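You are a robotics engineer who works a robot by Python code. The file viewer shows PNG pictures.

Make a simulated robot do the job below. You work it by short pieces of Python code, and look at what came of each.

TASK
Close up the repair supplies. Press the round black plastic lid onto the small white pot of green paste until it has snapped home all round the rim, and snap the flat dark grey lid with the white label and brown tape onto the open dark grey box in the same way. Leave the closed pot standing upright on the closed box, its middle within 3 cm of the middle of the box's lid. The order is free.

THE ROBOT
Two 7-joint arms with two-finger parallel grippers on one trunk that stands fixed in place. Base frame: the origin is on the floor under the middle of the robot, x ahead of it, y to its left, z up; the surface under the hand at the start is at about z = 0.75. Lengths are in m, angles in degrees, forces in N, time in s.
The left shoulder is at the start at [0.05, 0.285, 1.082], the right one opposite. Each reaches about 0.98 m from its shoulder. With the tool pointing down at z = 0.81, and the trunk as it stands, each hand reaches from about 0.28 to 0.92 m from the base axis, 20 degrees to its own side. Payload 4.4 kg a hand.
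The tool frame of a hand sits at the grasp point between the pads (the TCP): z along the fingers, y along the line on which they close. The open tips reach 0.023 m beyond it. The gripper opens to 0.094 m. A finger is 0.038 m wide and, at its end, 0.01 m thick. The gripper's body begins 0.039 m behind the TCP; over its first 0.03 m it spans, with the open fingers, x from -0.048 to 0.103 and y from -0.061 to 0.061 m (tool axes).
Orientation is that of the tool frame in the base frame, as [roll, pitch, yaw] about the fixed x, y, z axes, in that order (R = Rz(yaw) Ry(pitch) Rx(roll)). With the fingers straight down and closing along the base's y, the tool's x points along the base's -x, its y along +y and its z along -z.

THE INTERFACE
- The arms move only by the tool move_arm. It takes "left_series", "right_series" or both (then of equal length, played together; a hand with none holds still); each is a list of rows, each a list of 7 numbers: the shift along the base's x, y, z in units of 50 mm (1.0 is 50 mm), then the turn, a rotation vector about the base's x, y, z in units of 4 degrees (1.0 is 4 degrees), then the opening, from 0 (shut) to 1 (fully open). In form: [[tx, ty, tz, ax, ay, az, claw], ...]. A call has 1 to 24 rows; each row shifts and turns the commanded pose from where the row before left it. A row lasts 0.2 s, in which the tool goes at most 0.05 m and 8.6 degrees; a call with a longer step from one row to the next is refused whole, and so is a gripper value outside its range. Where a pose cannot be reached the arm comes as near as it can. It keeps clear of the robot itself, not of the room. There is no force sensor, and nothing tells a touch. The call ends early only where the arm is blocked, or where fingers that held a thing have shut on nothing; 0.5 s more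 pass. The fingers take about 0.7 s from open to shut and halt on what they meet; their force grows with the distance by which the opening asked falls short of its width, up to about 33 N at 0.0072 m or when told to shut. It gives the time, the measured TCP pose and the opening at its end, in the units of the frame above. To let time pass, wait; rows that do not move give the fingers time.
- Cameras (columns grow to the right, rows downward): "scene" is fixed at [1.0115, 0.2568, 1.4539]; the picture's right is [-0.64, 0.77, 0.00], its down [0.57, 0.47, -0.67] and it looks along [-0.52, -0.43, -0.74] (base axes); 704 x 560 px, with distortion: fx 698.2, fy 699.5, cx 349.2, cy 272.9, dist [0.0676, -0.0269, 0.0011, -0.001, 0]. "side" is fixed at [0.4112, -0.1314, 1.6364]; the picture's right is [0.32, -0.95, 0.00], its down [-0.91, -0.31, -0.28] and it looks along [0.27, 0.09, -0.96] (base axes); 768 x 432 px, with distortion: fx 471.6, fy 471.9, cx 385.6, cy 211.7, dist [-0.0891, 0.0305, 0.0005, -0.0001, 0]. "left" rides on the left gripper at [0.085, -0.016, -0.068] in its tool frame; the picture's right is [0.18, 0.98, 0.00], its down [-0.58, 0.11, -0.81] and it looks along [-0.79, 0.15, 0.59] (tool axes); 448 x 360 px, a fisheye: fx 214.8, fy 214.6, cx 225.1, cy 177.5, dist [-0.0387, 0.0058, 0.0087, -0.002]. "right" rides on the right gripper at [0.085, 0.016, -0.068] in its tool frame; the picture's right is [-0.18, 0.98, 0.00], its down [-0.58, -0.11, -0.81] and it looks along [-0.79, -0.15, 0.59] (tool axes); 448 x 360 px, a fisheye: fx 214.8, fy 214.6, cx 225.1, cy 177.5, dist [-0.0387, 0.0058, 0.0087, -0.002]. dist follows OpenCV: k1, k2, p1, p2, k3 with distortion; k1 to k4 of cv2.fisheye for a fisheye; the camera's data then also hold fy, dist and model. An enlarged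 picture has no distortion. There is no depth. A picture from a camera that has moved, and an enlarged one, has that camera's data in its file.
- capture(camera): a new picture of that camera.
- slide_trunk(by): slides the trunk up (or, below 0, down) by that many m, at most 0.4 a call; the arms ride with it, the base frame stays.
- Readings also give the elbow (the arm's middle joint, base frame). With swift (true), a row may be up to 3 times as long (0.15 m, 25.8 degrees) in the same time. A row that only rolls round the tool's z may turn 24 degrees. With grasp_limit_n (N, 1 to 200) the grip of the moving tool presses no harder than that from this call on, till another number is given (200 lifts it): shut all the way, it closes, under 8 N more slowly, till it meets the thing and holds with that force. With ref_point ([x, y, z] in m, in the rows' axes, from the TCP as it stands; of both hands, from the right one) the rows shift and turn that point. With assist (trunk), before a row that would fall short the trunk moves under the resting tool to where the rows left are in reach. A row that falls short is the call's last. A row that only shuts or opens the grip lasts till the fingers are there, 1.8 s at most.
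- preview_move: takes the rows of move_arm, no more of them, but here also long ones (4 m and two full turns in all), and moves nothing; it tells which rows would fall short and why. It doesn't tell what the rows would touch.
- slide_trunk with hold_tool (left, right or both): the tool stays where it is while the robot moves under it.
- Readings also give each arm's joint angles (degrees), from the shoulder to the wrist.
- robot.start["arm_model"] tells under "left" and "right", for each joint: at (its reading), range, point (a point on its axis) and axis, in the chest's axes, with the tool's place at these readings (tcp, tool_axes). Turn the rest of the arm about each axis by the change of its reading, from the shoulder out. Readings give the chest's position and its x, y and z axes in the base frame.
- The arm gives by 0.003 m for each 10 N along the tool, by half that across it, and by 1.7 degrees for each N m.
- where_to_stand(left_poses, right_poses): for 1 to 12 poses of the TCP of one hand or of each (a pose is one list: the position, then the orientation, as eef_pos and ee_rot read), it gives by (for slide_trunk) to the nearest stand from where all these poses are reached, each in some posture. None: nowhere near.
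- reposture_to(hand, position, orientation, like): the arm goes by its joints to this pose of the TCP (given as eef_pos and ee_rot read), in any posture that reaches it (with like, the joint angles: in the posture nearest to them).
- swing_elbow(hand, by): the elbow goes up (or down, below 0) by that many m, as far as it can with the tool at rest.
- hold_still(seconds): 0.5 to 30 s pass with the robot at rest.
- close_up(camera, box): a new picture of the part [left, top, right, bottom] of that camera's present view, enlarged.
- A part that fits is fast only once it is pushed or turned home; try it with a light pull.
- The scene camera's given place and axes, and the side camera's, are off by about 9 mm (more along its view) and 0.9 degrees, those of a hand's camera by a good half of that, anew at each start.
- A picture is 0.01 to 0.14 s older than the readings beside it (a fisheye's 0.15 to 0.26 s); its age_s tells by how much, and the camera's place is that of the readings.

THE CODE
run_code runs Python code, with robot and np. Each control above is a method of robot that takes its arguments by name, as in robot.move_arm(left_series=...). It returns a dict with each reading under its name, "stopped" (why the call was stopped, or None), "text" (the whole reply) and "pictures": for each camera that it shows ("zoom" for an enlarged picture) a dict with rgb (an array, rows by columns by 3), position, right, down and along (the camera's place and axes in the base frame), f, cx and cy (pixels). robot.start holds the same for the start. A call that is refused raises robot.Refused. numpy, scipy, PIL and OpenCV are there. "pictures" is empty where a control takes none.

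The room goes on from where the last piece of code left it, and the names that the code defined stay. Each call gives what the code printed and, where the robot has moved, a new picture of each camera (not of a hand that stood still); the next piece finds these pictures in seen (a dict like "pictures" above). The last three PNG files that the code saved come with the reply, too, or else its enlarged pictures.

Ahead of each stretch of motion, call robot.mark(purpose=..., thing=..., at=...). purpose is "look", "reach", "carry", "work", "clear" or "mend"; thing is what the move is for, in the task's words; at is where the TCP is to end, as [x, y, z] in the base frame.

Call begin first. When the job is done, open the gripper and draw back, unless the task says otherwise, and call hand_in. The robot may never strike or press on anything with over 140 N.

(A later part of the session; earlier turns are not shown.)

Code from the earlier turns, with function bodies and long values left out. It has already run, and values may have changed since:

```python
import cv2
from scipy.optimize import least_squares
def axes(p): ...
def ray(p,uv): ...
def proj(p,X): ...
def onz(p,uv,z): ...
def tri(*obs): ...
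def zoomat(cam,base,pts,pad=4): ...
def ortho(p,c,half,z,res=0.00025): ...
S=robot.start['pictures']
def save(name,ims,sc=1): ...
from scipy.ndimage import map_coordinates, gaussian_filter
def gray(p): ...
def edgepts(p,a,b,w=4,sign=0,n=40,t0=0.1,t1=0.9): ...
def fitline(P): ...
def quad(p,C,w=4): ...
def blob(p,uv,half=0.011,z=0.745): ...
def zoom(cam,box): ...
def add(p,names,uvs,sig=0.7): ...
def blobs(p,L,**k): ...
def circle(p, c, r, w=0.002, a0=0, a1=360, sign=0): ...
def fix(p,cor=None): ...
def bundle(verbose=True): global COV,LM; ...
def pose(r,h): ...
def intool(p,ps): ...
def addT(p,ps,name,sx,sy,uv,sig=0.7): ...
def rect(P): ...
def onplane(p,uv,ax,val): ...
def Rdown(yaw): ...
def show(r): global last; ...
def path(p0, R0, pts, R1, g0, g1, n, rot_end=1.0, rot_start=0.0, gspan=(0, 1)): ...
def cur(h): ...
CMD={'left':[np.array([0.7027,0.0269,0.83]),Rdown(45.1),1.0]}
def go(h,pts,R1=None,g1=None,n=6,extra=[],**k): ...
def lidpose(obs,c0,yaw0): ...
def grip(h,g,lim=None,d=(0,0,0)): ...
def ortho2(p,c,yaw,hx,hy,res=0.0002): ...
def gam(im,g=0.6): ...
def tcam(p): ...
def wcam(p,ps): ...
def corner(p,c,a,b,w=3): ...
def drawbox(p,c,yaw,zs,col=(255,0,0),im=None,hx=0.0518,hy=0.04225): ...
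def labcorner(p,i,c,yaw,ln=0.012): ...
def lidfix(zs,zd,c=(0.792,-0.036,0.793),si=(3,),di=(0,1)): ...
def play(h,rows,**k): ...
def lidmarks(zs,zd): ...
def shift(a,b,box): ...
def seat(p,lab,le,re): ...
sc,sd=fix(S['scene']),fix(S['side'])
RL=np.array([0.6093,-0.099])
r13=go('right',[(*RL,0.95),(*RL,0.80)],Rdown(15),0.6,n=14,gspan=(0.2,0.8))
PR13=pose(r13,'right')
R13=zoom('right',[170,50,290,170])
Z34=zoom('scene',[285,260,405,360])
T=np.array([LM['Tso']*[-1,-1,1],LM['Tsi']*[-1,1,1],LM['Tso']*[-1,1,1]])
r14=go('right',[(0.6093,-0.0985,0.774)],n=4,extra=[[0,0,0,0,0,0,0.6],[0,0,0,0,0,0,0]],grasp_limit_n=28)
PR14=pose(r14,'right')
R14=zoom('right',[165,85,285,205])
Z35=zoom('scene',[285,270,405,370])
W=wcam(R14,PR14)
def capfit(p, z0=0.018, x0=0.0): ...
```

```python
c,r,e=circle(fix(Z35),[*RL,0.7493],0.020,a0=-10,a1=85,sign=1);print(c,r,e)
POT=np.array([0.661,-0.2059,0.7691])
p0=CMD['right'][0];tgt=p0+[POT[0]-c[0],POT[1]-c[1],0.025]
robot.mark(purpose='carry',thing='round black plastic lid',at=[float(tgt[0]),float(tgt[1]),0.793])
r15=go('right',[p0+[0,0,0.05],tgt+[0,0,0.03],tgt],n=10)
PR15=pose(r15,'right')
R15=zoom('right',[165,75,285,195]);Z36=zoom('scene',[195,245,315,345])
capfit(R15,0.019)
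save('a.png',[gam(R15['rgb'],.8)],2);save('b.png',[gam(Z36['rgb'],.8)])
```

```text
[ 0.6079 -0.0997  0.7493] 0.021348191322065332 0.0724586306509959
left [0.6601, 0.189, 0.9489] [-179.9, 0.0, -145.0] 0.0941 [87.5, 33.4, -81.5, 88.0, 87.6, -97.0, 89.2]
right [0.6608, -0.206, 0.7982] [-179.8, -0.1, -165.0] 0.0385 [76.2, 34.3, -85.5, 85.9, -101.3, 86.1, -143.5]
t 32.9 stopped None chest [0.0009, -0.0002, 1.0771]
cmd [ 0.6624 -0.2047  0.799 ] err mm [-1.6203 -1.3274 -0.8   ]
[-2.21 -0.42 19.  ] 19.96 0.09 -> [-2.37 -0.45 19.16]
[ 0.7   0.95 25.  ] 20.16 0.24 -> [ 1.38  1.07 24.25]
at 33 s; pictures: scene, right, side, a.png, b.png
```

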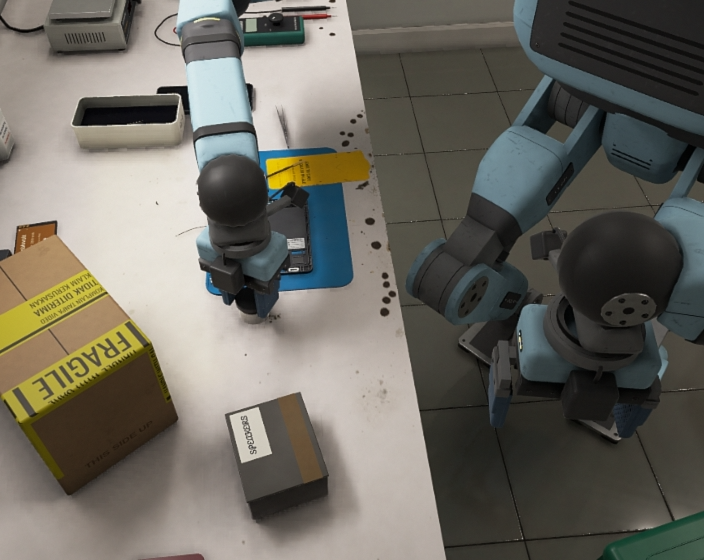

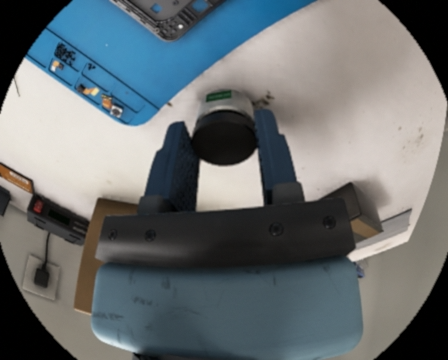

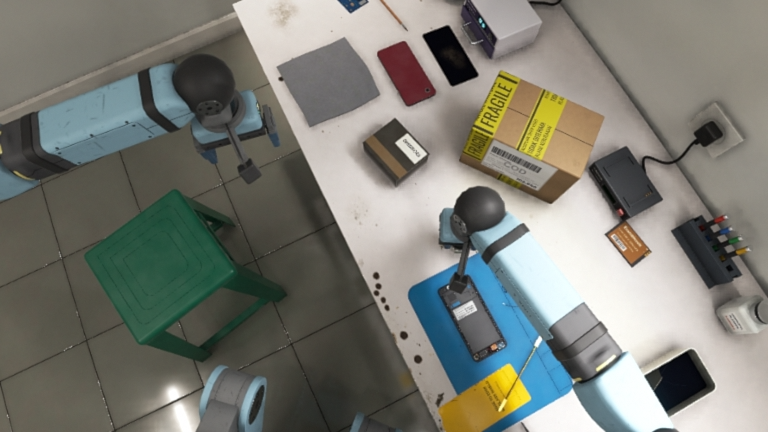

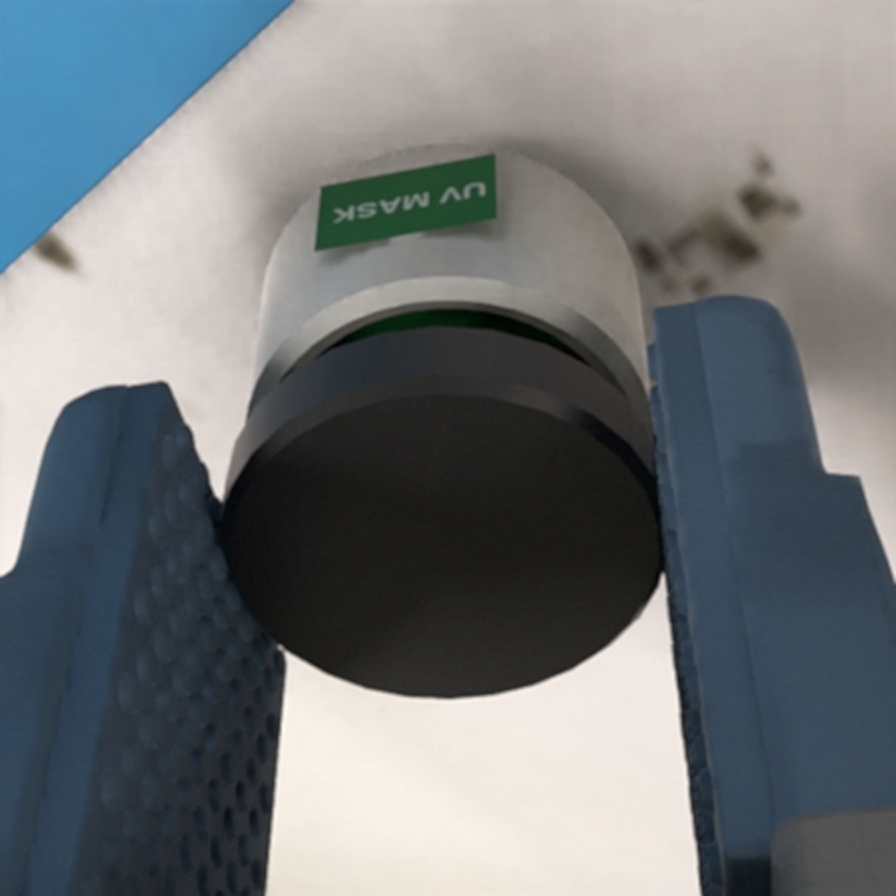

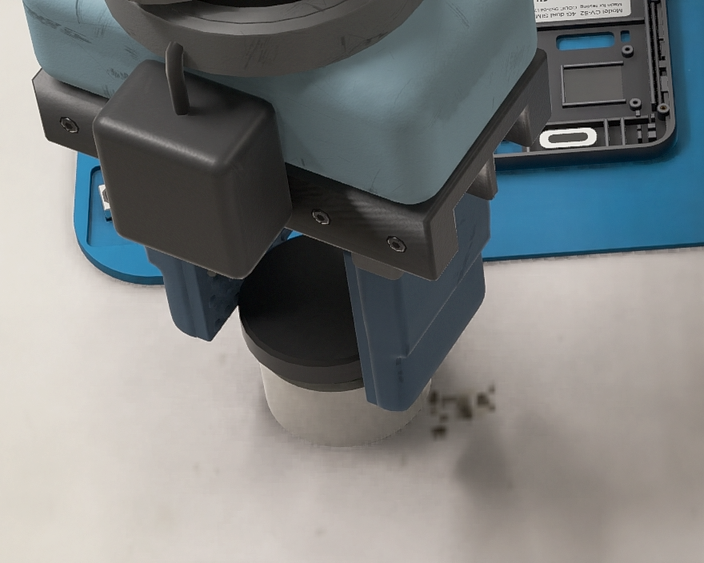

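```python
def circ_r(p,c,r,a0,a1,sign,w=0.003):
    c=np.array(c,float)
    for it in range(3):
        P=[]
        for a in np.radians(np.linspace(a0,a1,40)):
            s=np.linspace(r-w,r+w,81);X=c+s[:,None]*[np.cos(a),np.sin(a),0];q=proj(p,X)
            v=map_coordinates(gray(p),[q[:,1],q[:,0]],order=3,mode='nearest',prefilter=False);P.append(X[np.argmax(sign*np.gradient(v)),:2])
        P=np.array(P);f=least_squares(lambda x:(np.linalg.norm(P-x,axis=1)-r)*1e3,c[:2],loss='cauchy',f_scale=0.1);c[:2]=f.x;w=0.001
    return (c*1e3).round(2),np.median(np.abs(f.fun)).round(2)
print('lid on table',circ_r(fix(Z35),[*RL,0.7493],0.02,5,80,1))
print('lid now',circ_r(fix(Z36),[0.662,-0.205,0.7745],0.02,-20,70,1))
a=onz(fix(Z35),[(114,160),(378,257),(456,285)],0.7735+0.048);b=onz(fix(Z36),[(69,125),(320,217),(396,244)],0.7987+0.048);print(a,(b-a)*1e3,RL+(b-a).mean(0)[:2])
print('tool: lid bottom',circ_r(tcam(R14),[0,0,0.0237],0.02,-45,60,1),'lid top',circ_r(tcam(R15),[-0.001,0,0.0177],0.02,150,230,1))
print('tool: pot rim',circ_r(tcam(R15),[0.001,0,0.0291],0.0159,-35,50,1,w=.0012),circ_r(tcam(R15),[0.001,0,0.0291],0.01903,-25,35,-1,w=.0015))
```

```text
lid on table (array([609.15, -99.14, 749.3 ]), np.float64(0.05))
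lid now (array([ 662.69, -202.97,  774.5 ]), np.float64(0.06))
[[ 0.645  -0.1301  0.8215]
 [ 0.6293 -0.0706  0.8215]
 [ 0.6247 -0.0537  0.8215]] [[  53.2604 -106.7625   25.2   ]
 [  53.1601 -107.129    25.2   ]
 [  52.9859 -106.8647   25.2   ]] [ 0.6624 -0.2059]
tool: lid bottom (array([-0.45, -0.09, 23.7 ]), np.float64(0.04)) lid top (array([-0.58, -0.21, 17.7 ]), np.float64(0.05))
tool: pot rim (array([ 2.27,  0.67, 29.1 ]), np.float64(0.08)) (array([ 1.39,  0.65, 29.1 ]), np.float64(0.02))
at 33 s; pictures: none, as the robot has not moved
```

```python
r16=play('right',[[-0.02,0.003,-0.02,0,0,0,0],[-0.01,0.002,-0.05,0,0,0,0],[0,0,-0.04,0,0,0,0],[0,0,-0.02,0,0,0,0]])
PR16=pose(r16,'right')
R16=zoom('right',[165,75,285,195]);Z37=zoom('scene',[195,245,315,345])
def tm(a,b,u,h=12,s=40):
    A=gray(a)[u[1]-h:u[1]+h+1,u[0]-h:u[0]+h+1].astype(np.float32);B=gray(b)[u[1]-h-s:u[1]+h+s+1,u[0]-h-s:u[0]+h+s+1].astype(np.float32)
    m=cv2.resize(cv2.matchTemplate(B,A,cv2.TM_CCOEFF_NORMED),None,fx=9,fy=9,interpolation=cv2.INTER_CUBIC);j=np.unravel_index(m.argmax(),m.shape)
    return np.array(u)+(np.array([j[1],j[0]])-4)/9-s
SC=[(69,125),(320,217),(396,244)]
c=onz(fix(Z37),[tm(Z36,Z37,u) for u in SC],r16['right_eef_pos'][2]+0.0005+0.048);print('lid at',np.array([0.60915,-0.09914])+(c-a).mean(0)[:2],POT)
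print('tool: lid top',circ_r(tcam(R16),[-0.001,0,0.0177],0.02,150,230,1))
save('a.png',[gam(R16['rgb'],.8)],2);save('b.png',[gam(Z37['rgb'],.8)])
```

```text
left [0.6598, 0.1891, 0.9492] [-179.9, 0.0, -145.0] 0.0941 [87.5, 33.4, -81.5, 88.0, 87.6, -97.0, 89.2]
right [0.661, -0.2052, 0.7933] [-179.8, 0.0, -165.0] 0.0385 [75.8, 34.3, -85.6, 86.0, -101.6, 85.7, -143.4]
t 33.8 stopped None chest [-0.0002, 0.0003, 1.077]
cmd [ 0.6609 -0.2044  0.7925] err mm [ 0.0797 -0.7774  0.8   ]
lid at [ 0.6604 -0.2056] [ 0.661  -0.2059  0.7691]
tool: lid top (array([-0.58, -0.21, 17.7 ]), np.float64(0.05))
at 34 s; pictures: scene, right, side, a.png, b.png
```

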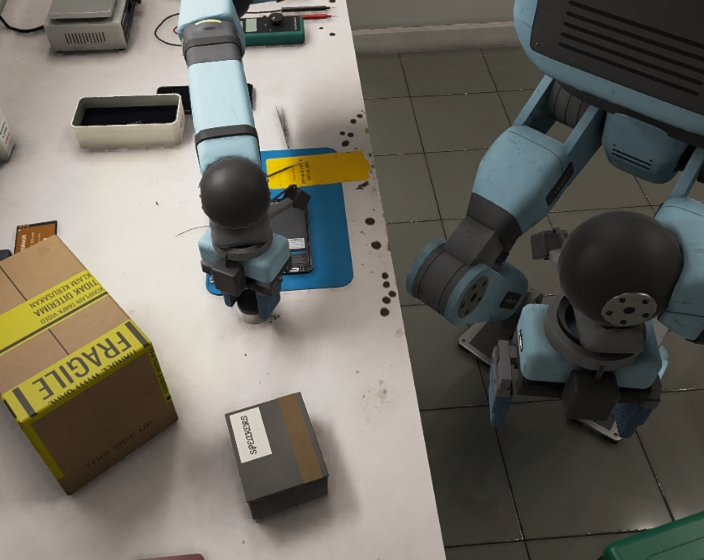

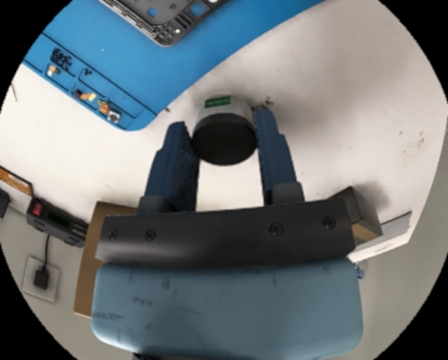

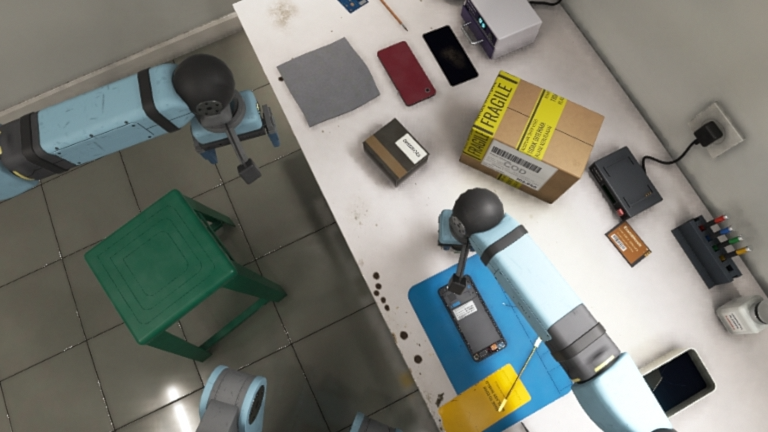

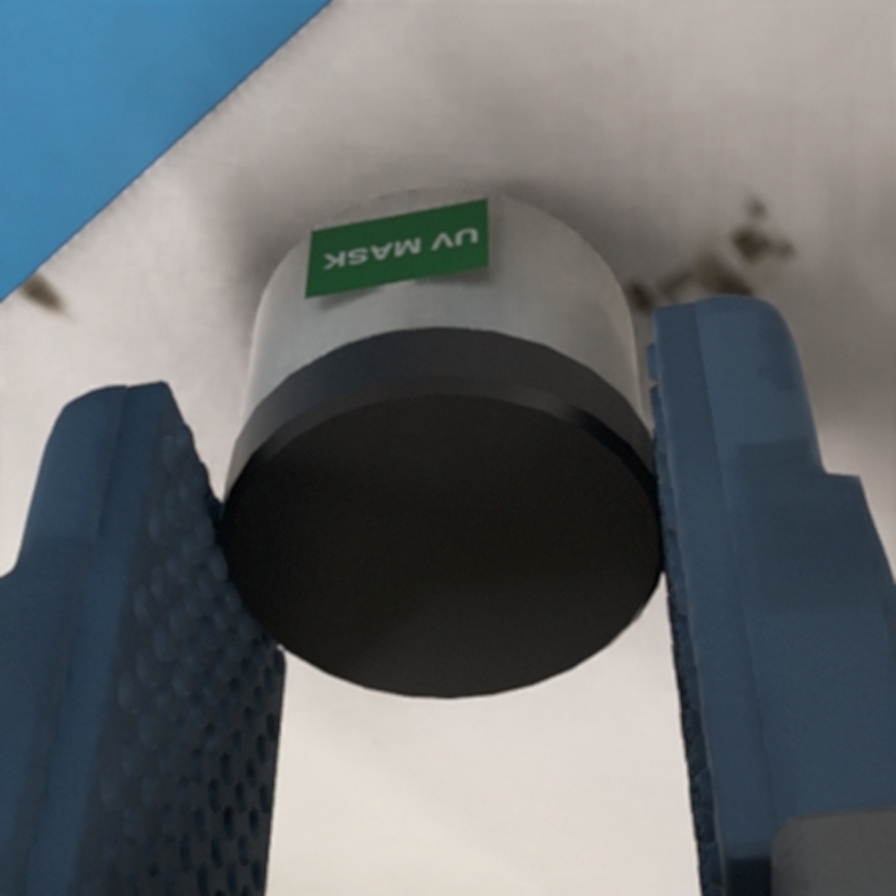

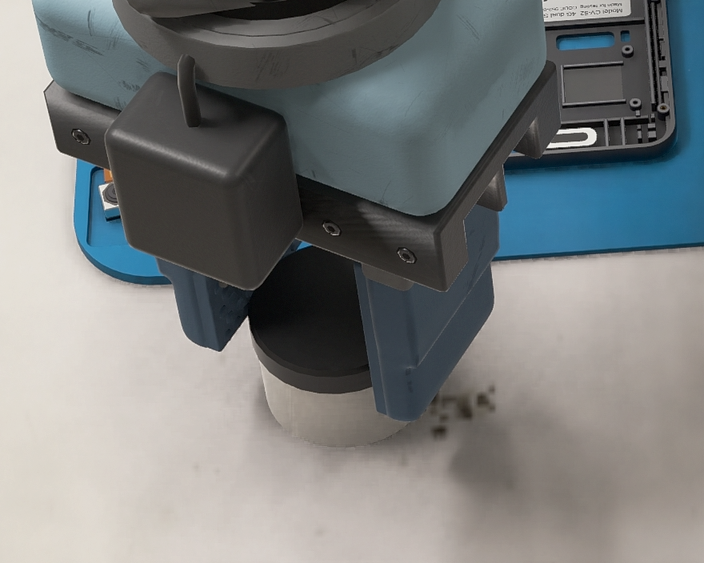

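```python
robot.mark(purpose='work',thing='round black plastic lid',at=[0.661,-0.2055,0.793])
r17=play('right',[[0.002,0,z,0,0,0,0] for z in(-0.04,-0.06,-0.06,-0.04,-0.03)]+[[0,0,0,0,0,0,0]])
R17=zoom('right',[165,75,285,195]);Z38=zoom('scene',[195,245,315,345])
c=onz(fix(Z38),[tm(Z36,Z38,u) for u in SC],r17['right_eef_pos'][2]+0.0005+0.048);print('lid at',np.array([0.60915,-0.09914])+(c-a).mean(0)[:2],POT)
print('tool: lid top',circ_r(tcam(R17),[-0.001,0,0.0177],0.02,150,230,1))
save('a.png',[gam(R17['rgb'],.8)],2);save('b.png',[gam(Z38['rgb'],.8)])
```

```text
left [0.6572, 0.1887, 0.9518] [-179.8, 0.1, -145.0] 0.0941 [87.4, 33.4, -81.5, 88.0, 87.6, -97.0, 89.2]
right [0.6593, -0.2057, 0.7929] [-179.7, 0.4, -165.0] 0.0385 [75.6, 34.2, -85.7, 85.8, -101.9, 85.4, -143.4]
t 35.1 stopped None chest [-0.0028, 0.0003, 1.0768]
cmd [ 0.6614 -0.2044  0.781 ] err mm [-2.1203 -1.2774 11.9   ]
lid at [ 0.6607 -0.2049] [ 0.661  -0.2059  0.7691]
tool: lid top (array([-0.65, -0.15, 17.7 ]), np.float64(0.05))
at 35 s; pictures: scene, side, a.png, b.png
```

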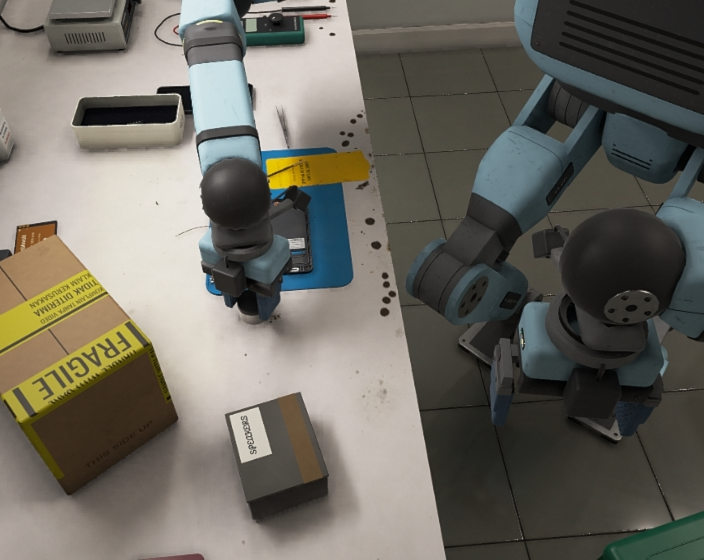

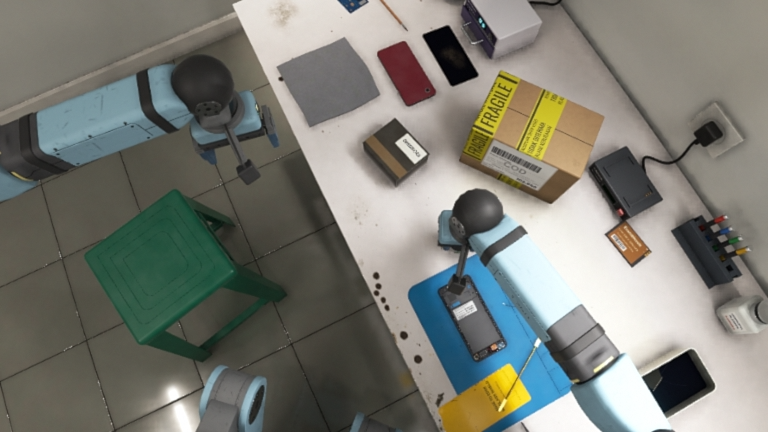

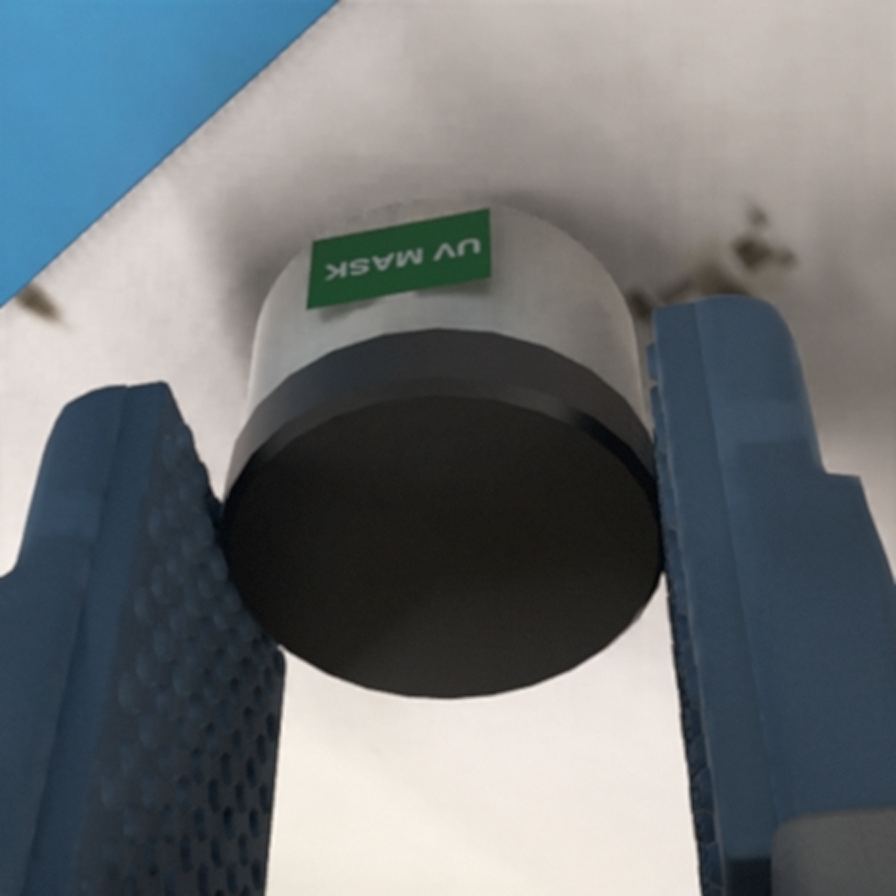

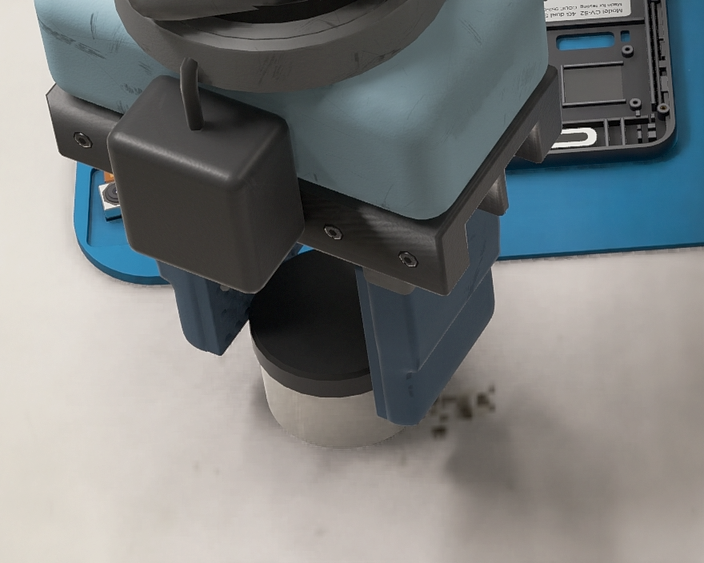

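```python
robot.mark(purpose='work',thing='round black plastic lid',at=[0.661,-0.2055,0.80])
r18=play('right',[[0,0,z,0,0,0,0] for z in(0.06,0.11,0.11,0.08,0.04)])
R18=zoom('right',[165,75,285,195]);Z39=zoom('scene',[195,245,315,345])
print('tool: lid top',circ_r(tcam(R18),[-0.001,0,0.0177],0.02,150,230,1))
for p in(R16,R17,R18): print(tm(R16,p,(200,123),h=20))
save('a.png',[gam(R18['rgb'],.8)],2);save('b.png',[gam(Z39['rgb'],.8)])
```

```text
left [0.6597, 0.1892, 0.9497] [-179.9, 0.0, -145.0] 0.0941 [87.5, 33.4, -81.4, 87.9, 87.6, -97.1, 89.2]
right [0.6603, -0.2052, 0.7995] [-179.8, -0.1, -164.8] 0.0385 [76.3, 34.4, -85.4, 86.3, -101.2, 86.3, -143.2]
t 36.5 stopped None chest [-0.0001, -0.0001, 1.0765]
cmd [ 0.6614 -0.2044  0.801 ] err mm [-1.1203 -0.7774 -1.5   ]
tool: lid top (array([-0.7 , -0.08, 17.7 ]), np.float64(0.05))
[200. 123.]
[200.7778 128.3333]
[201.1111 128.3333]
at 37 s; pictures: scene, right, side, a.png, b.png
```

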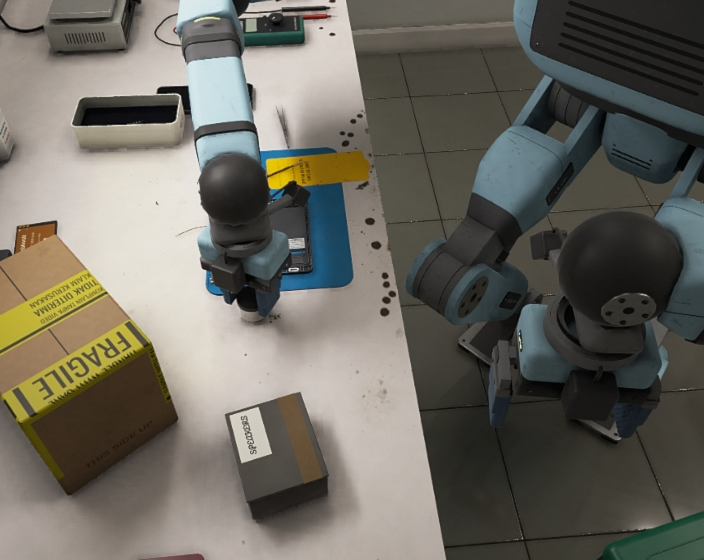

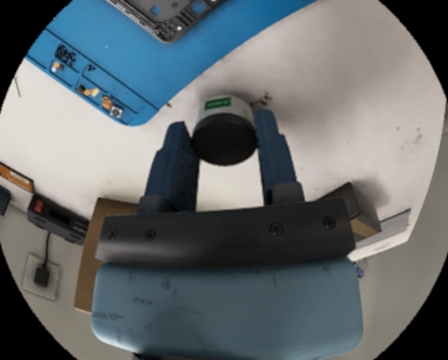

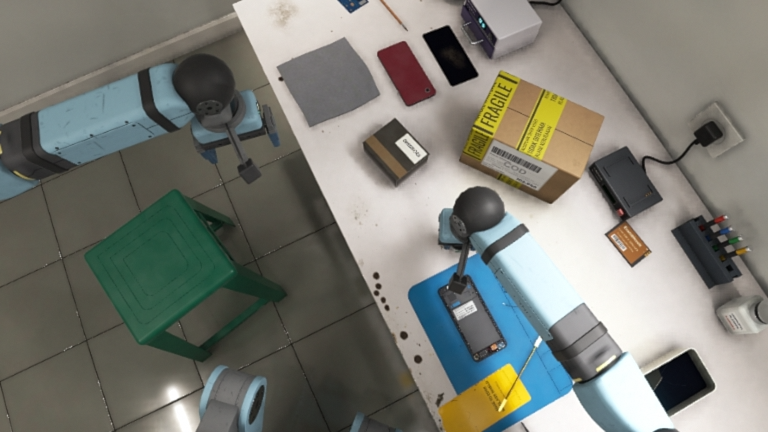

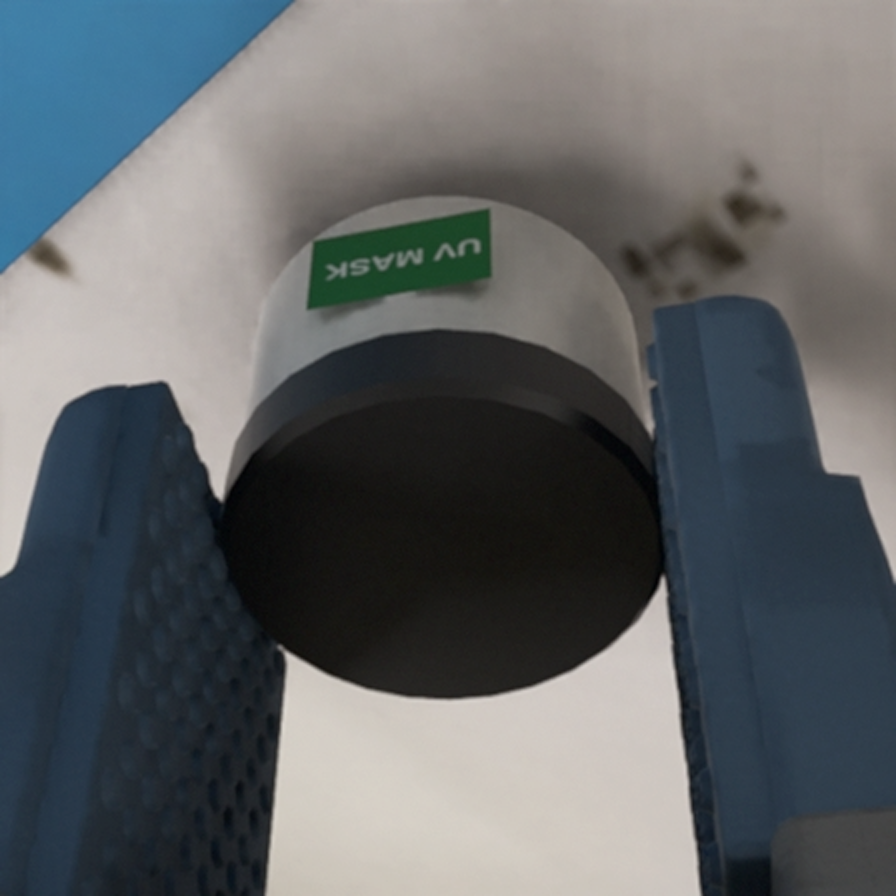

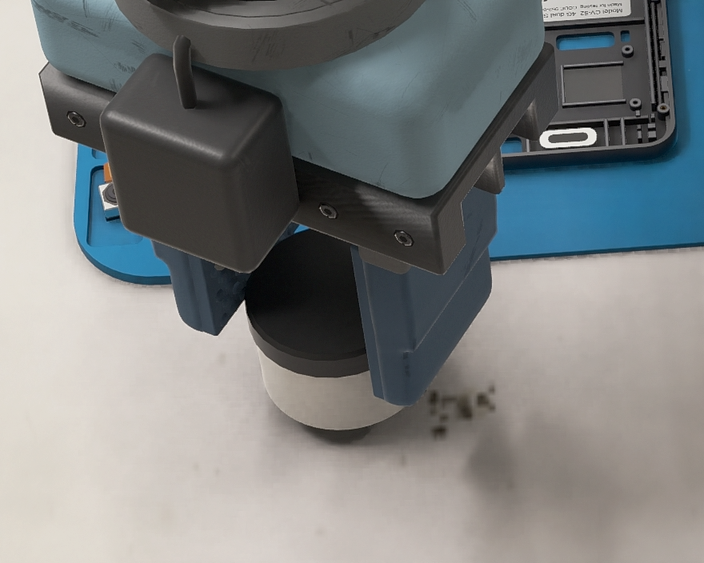

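```python
p0=CMD['right'][0];tgt=np.array([0.793,-0.035,0.8385])
pts=[p0+[0,0,0.085],tgt+[0,0,0.065],tgt]
rows=path(p0,CMD['right'][1],pts,CMD['right'][1],0,0,15);print(p0+np.cumsum(np.array(rows)[:,:3],0)*0.05)
t=robot.preview_move(right_series=rows)['text'];print(t)
if t.startswith('every row'):
    robot.mark(purpose='carry',thing='closed pot',at=[0.793,-0.036,0.838])
    r19=play('right',rows)
    R19=zoom('right',[150,50,300,200]);Z40=zoom('scene',[215,370,345,500])
    save('a.png',[gam(R19['rgb'],.8)],2);save('b.png',[gam(Z40['rgb'],.8)])
```

```text
[[ 0.6615 -0.2044  0.8039]
 [ 0.6623 -0.2034  0.8124]
 [ 0.6654 -0.1993  0.8254]
 [ 0.6725 -0.1902  0.84  ]
 [ 0.6836 -0.1759  0.8535]
 [ 0.6977 -0.1577  0.8643]
 [ 0.7138 -0.137   0.8721]
 [ 0.7307 -0.1153  0.8767]
 [ 0.7474 -0.0937  0.8778]
 [ 0.763  -0.0737  0.8756]
 [ 0.7764 -0.0564  0.8698]
 [ 0.7863 -0.0437  0.8606]
 [ 0.7915 -0.0369  0.8497]
 [ 0.7929 -0.0351  0.8414]
 [ 0.793  -0.035   0.8385]]
every row is in reach
left [0.6595, 0.1893, 0.9496] [-179.9, 0.0, -145.0] 0.0941 [87.5, 33.4, -81.4, 88.0, 87.6, -97.0, 89.2]
right [0.7923, -0.0344, 0.8386] [-179.9, 0.2, -164.9] 0.0385 [82.3, 0.6, -84.7, 39.3, -98.9, 87.2, -156.5]
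t 39.9 stopped None chest [-0.0002, -0.0001, 1.0766]
cmd [ 0.793  -0.035   0.8385] err mm [-0.7  0.6  0.1]
at 40 s; pictures: scene, right, side, a.png, b.png
```

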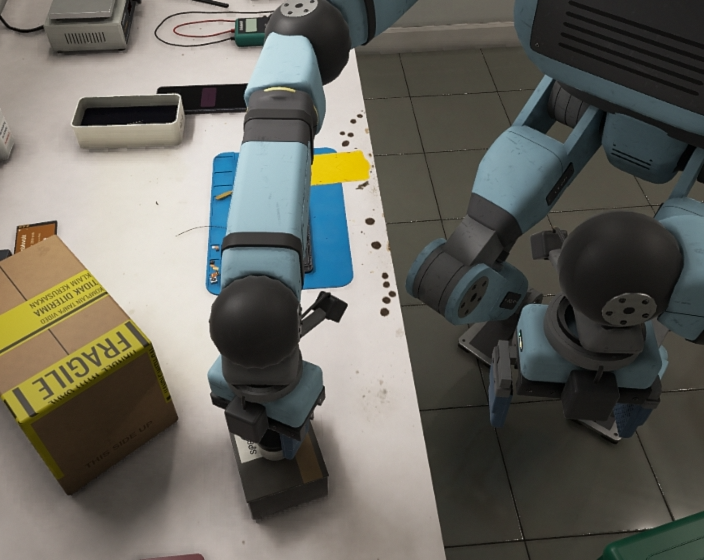

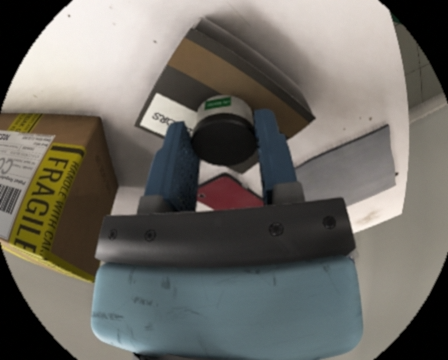

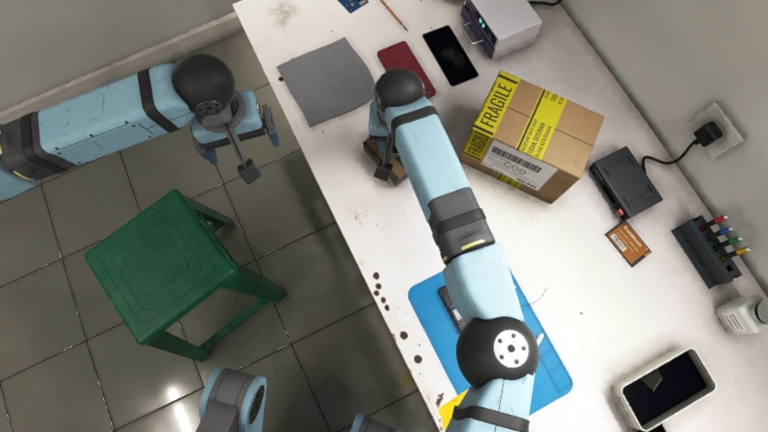

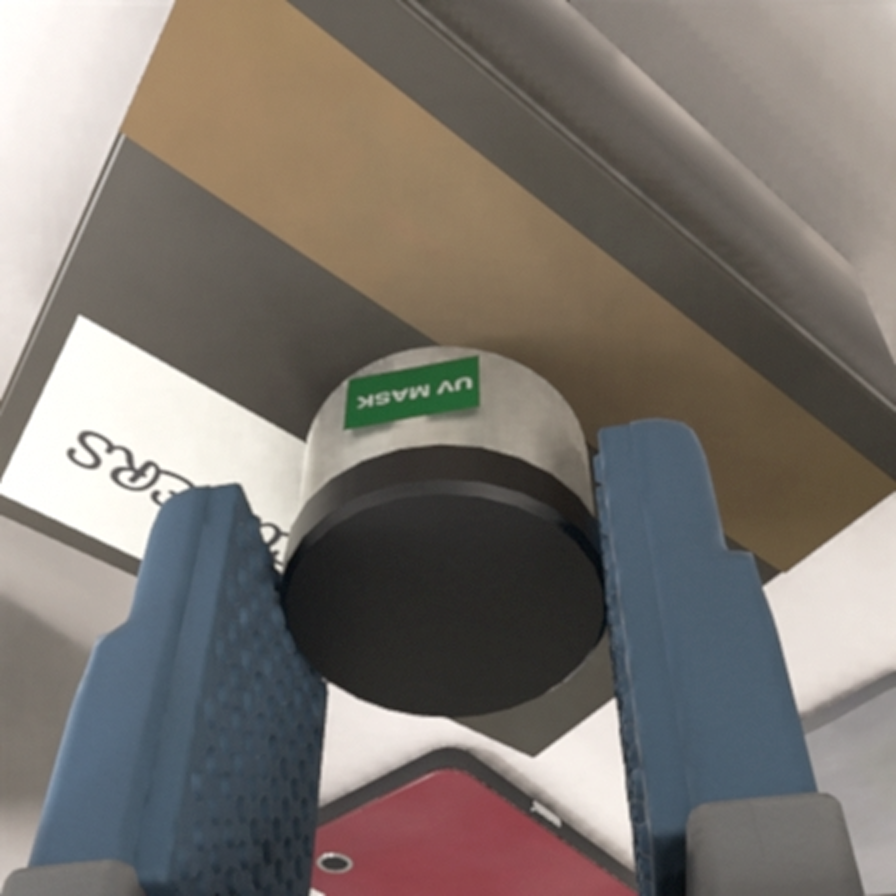

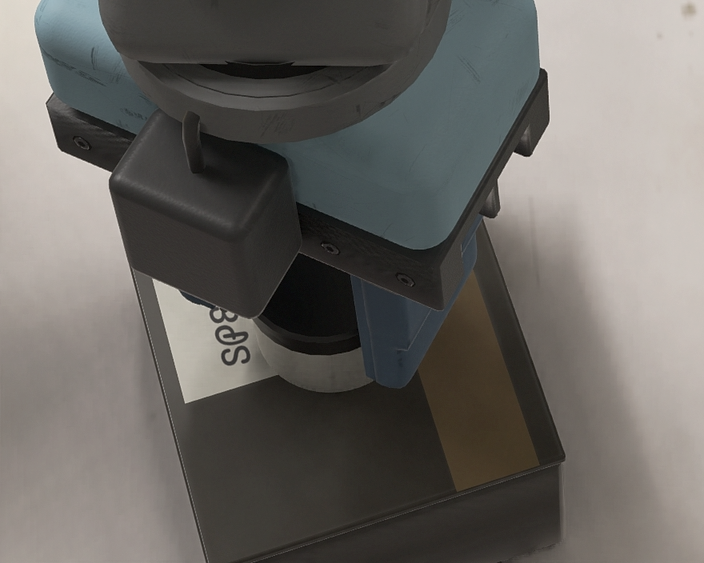

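```python
robot.mark(purpose='clear',thing='closed pot',at=[0.63,-0.2,0.97])
p0=CMD['right'][0]
rows=[[0,0,0,0,0,0,0.65]]+path(p0,CMD['right'][1],[p0+[0,0,0.06],p0+[-0.01,0,0.11],(0.63,-0.2,0.97)],CMD['right'][1],0.65,1,11,gspan=(0,0.4))
r20=play('right',rows)
Z41=zoom('scene',[225,385,343,522]);Z42=zoom('side',[335,115,463,187]);R20=zoomat('right',fix(dict(robot.capture(camera='right')['pictures']['right'],cam='right')),[[0.73,-0.1,0.75],[0.85,0.03,0.82],[0.73,0.03,0.75],[0.85,-0.1,0.82]])
lc=lidfix(Z41,Z42,c=(0.7927,-0.0361,0.795),si=(0,3),di=(0,1))
save('a.png',[gam(Z41['rgb'],.8),gam(Z42['rgb'],.8)]);save('b.png',[gam(R20['rgb'],.7)],2)
print(circ_r(fix(Z42),[0.7925,-0.035,0.8195],0.02,-60,40,1))
```

```text
left [0.6597, 0.1892, 0.9495] [-179.9, 0.0, -145.0] 0.0941 [87.5, 33.4, -81.4, 87.9, 87.6, -97.0, 89.2]
right [0.629, -0.201, 0.971] [180.0, -0.1, -164.8] 0.0938 [87.7, 36.9, -79.2, 94.3, -91.1, 99.5, -138.0]
t 42.9 stopped None chest [-0.0001, -0.0001, 1.0765]
cmd [ 0.63 -0.2   0.97] err mm [-1. -1.  1.]
lid [792.72 -36.08 795.18] 0.1 [array([124.5, 125.6]), array([176. , 321.3]), array([551.4, 235.9]), array([477.1, 295.3])]
(array([793.11, -34.73, 819.5 ]), np.float64(0.15))
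at 43 s; pictures: scene, right, side, a.png, b.png
```

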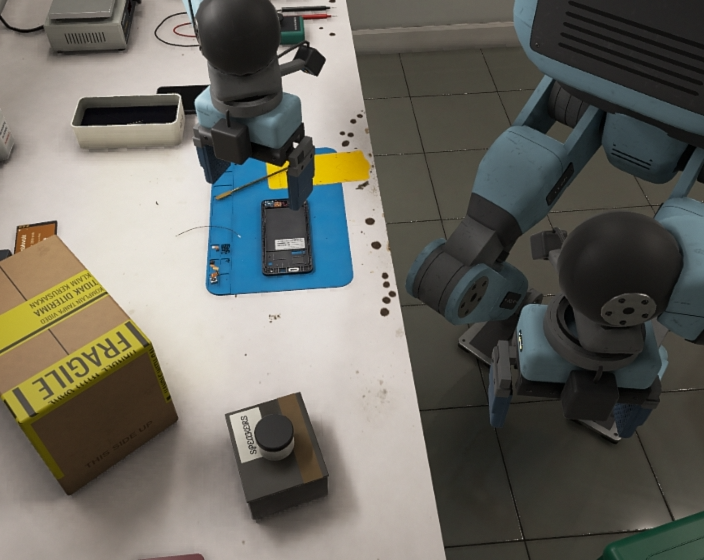

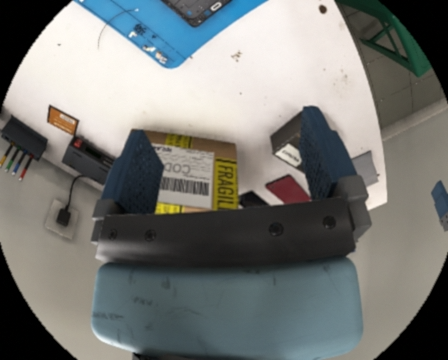

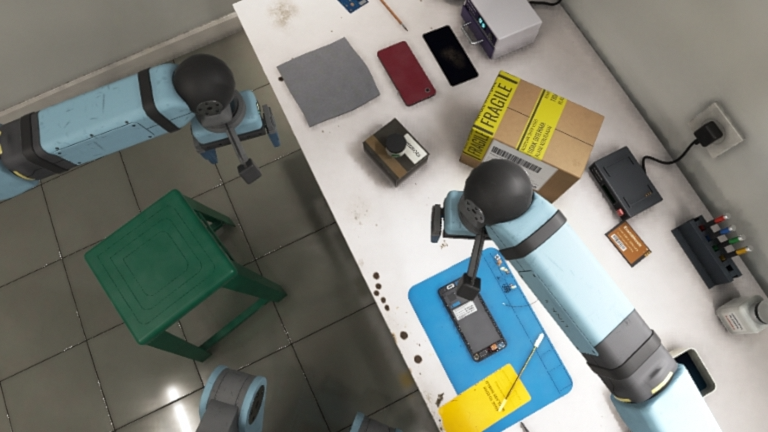

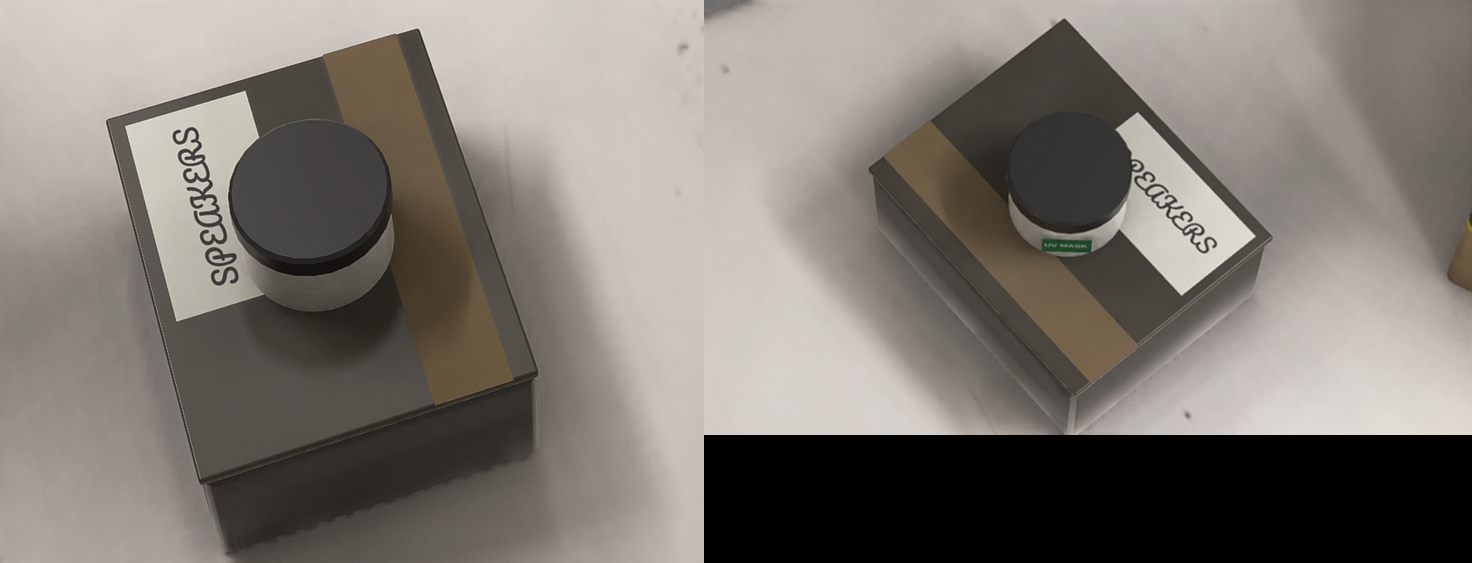

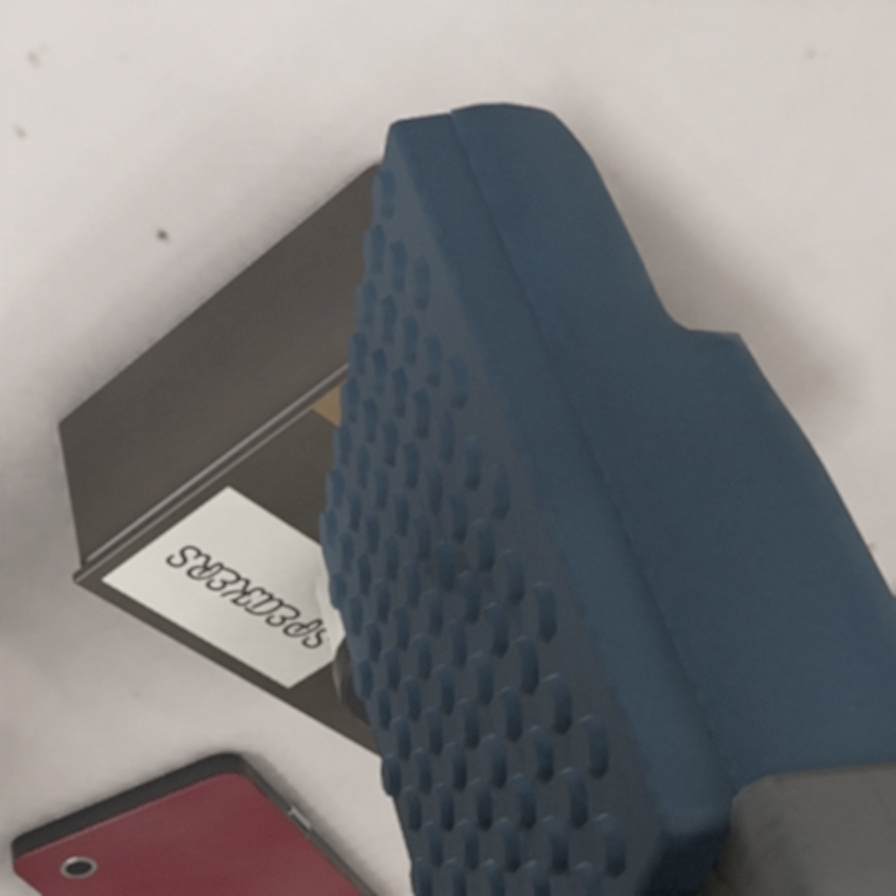

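Request:
hand_in()

```text
Handed in.
```

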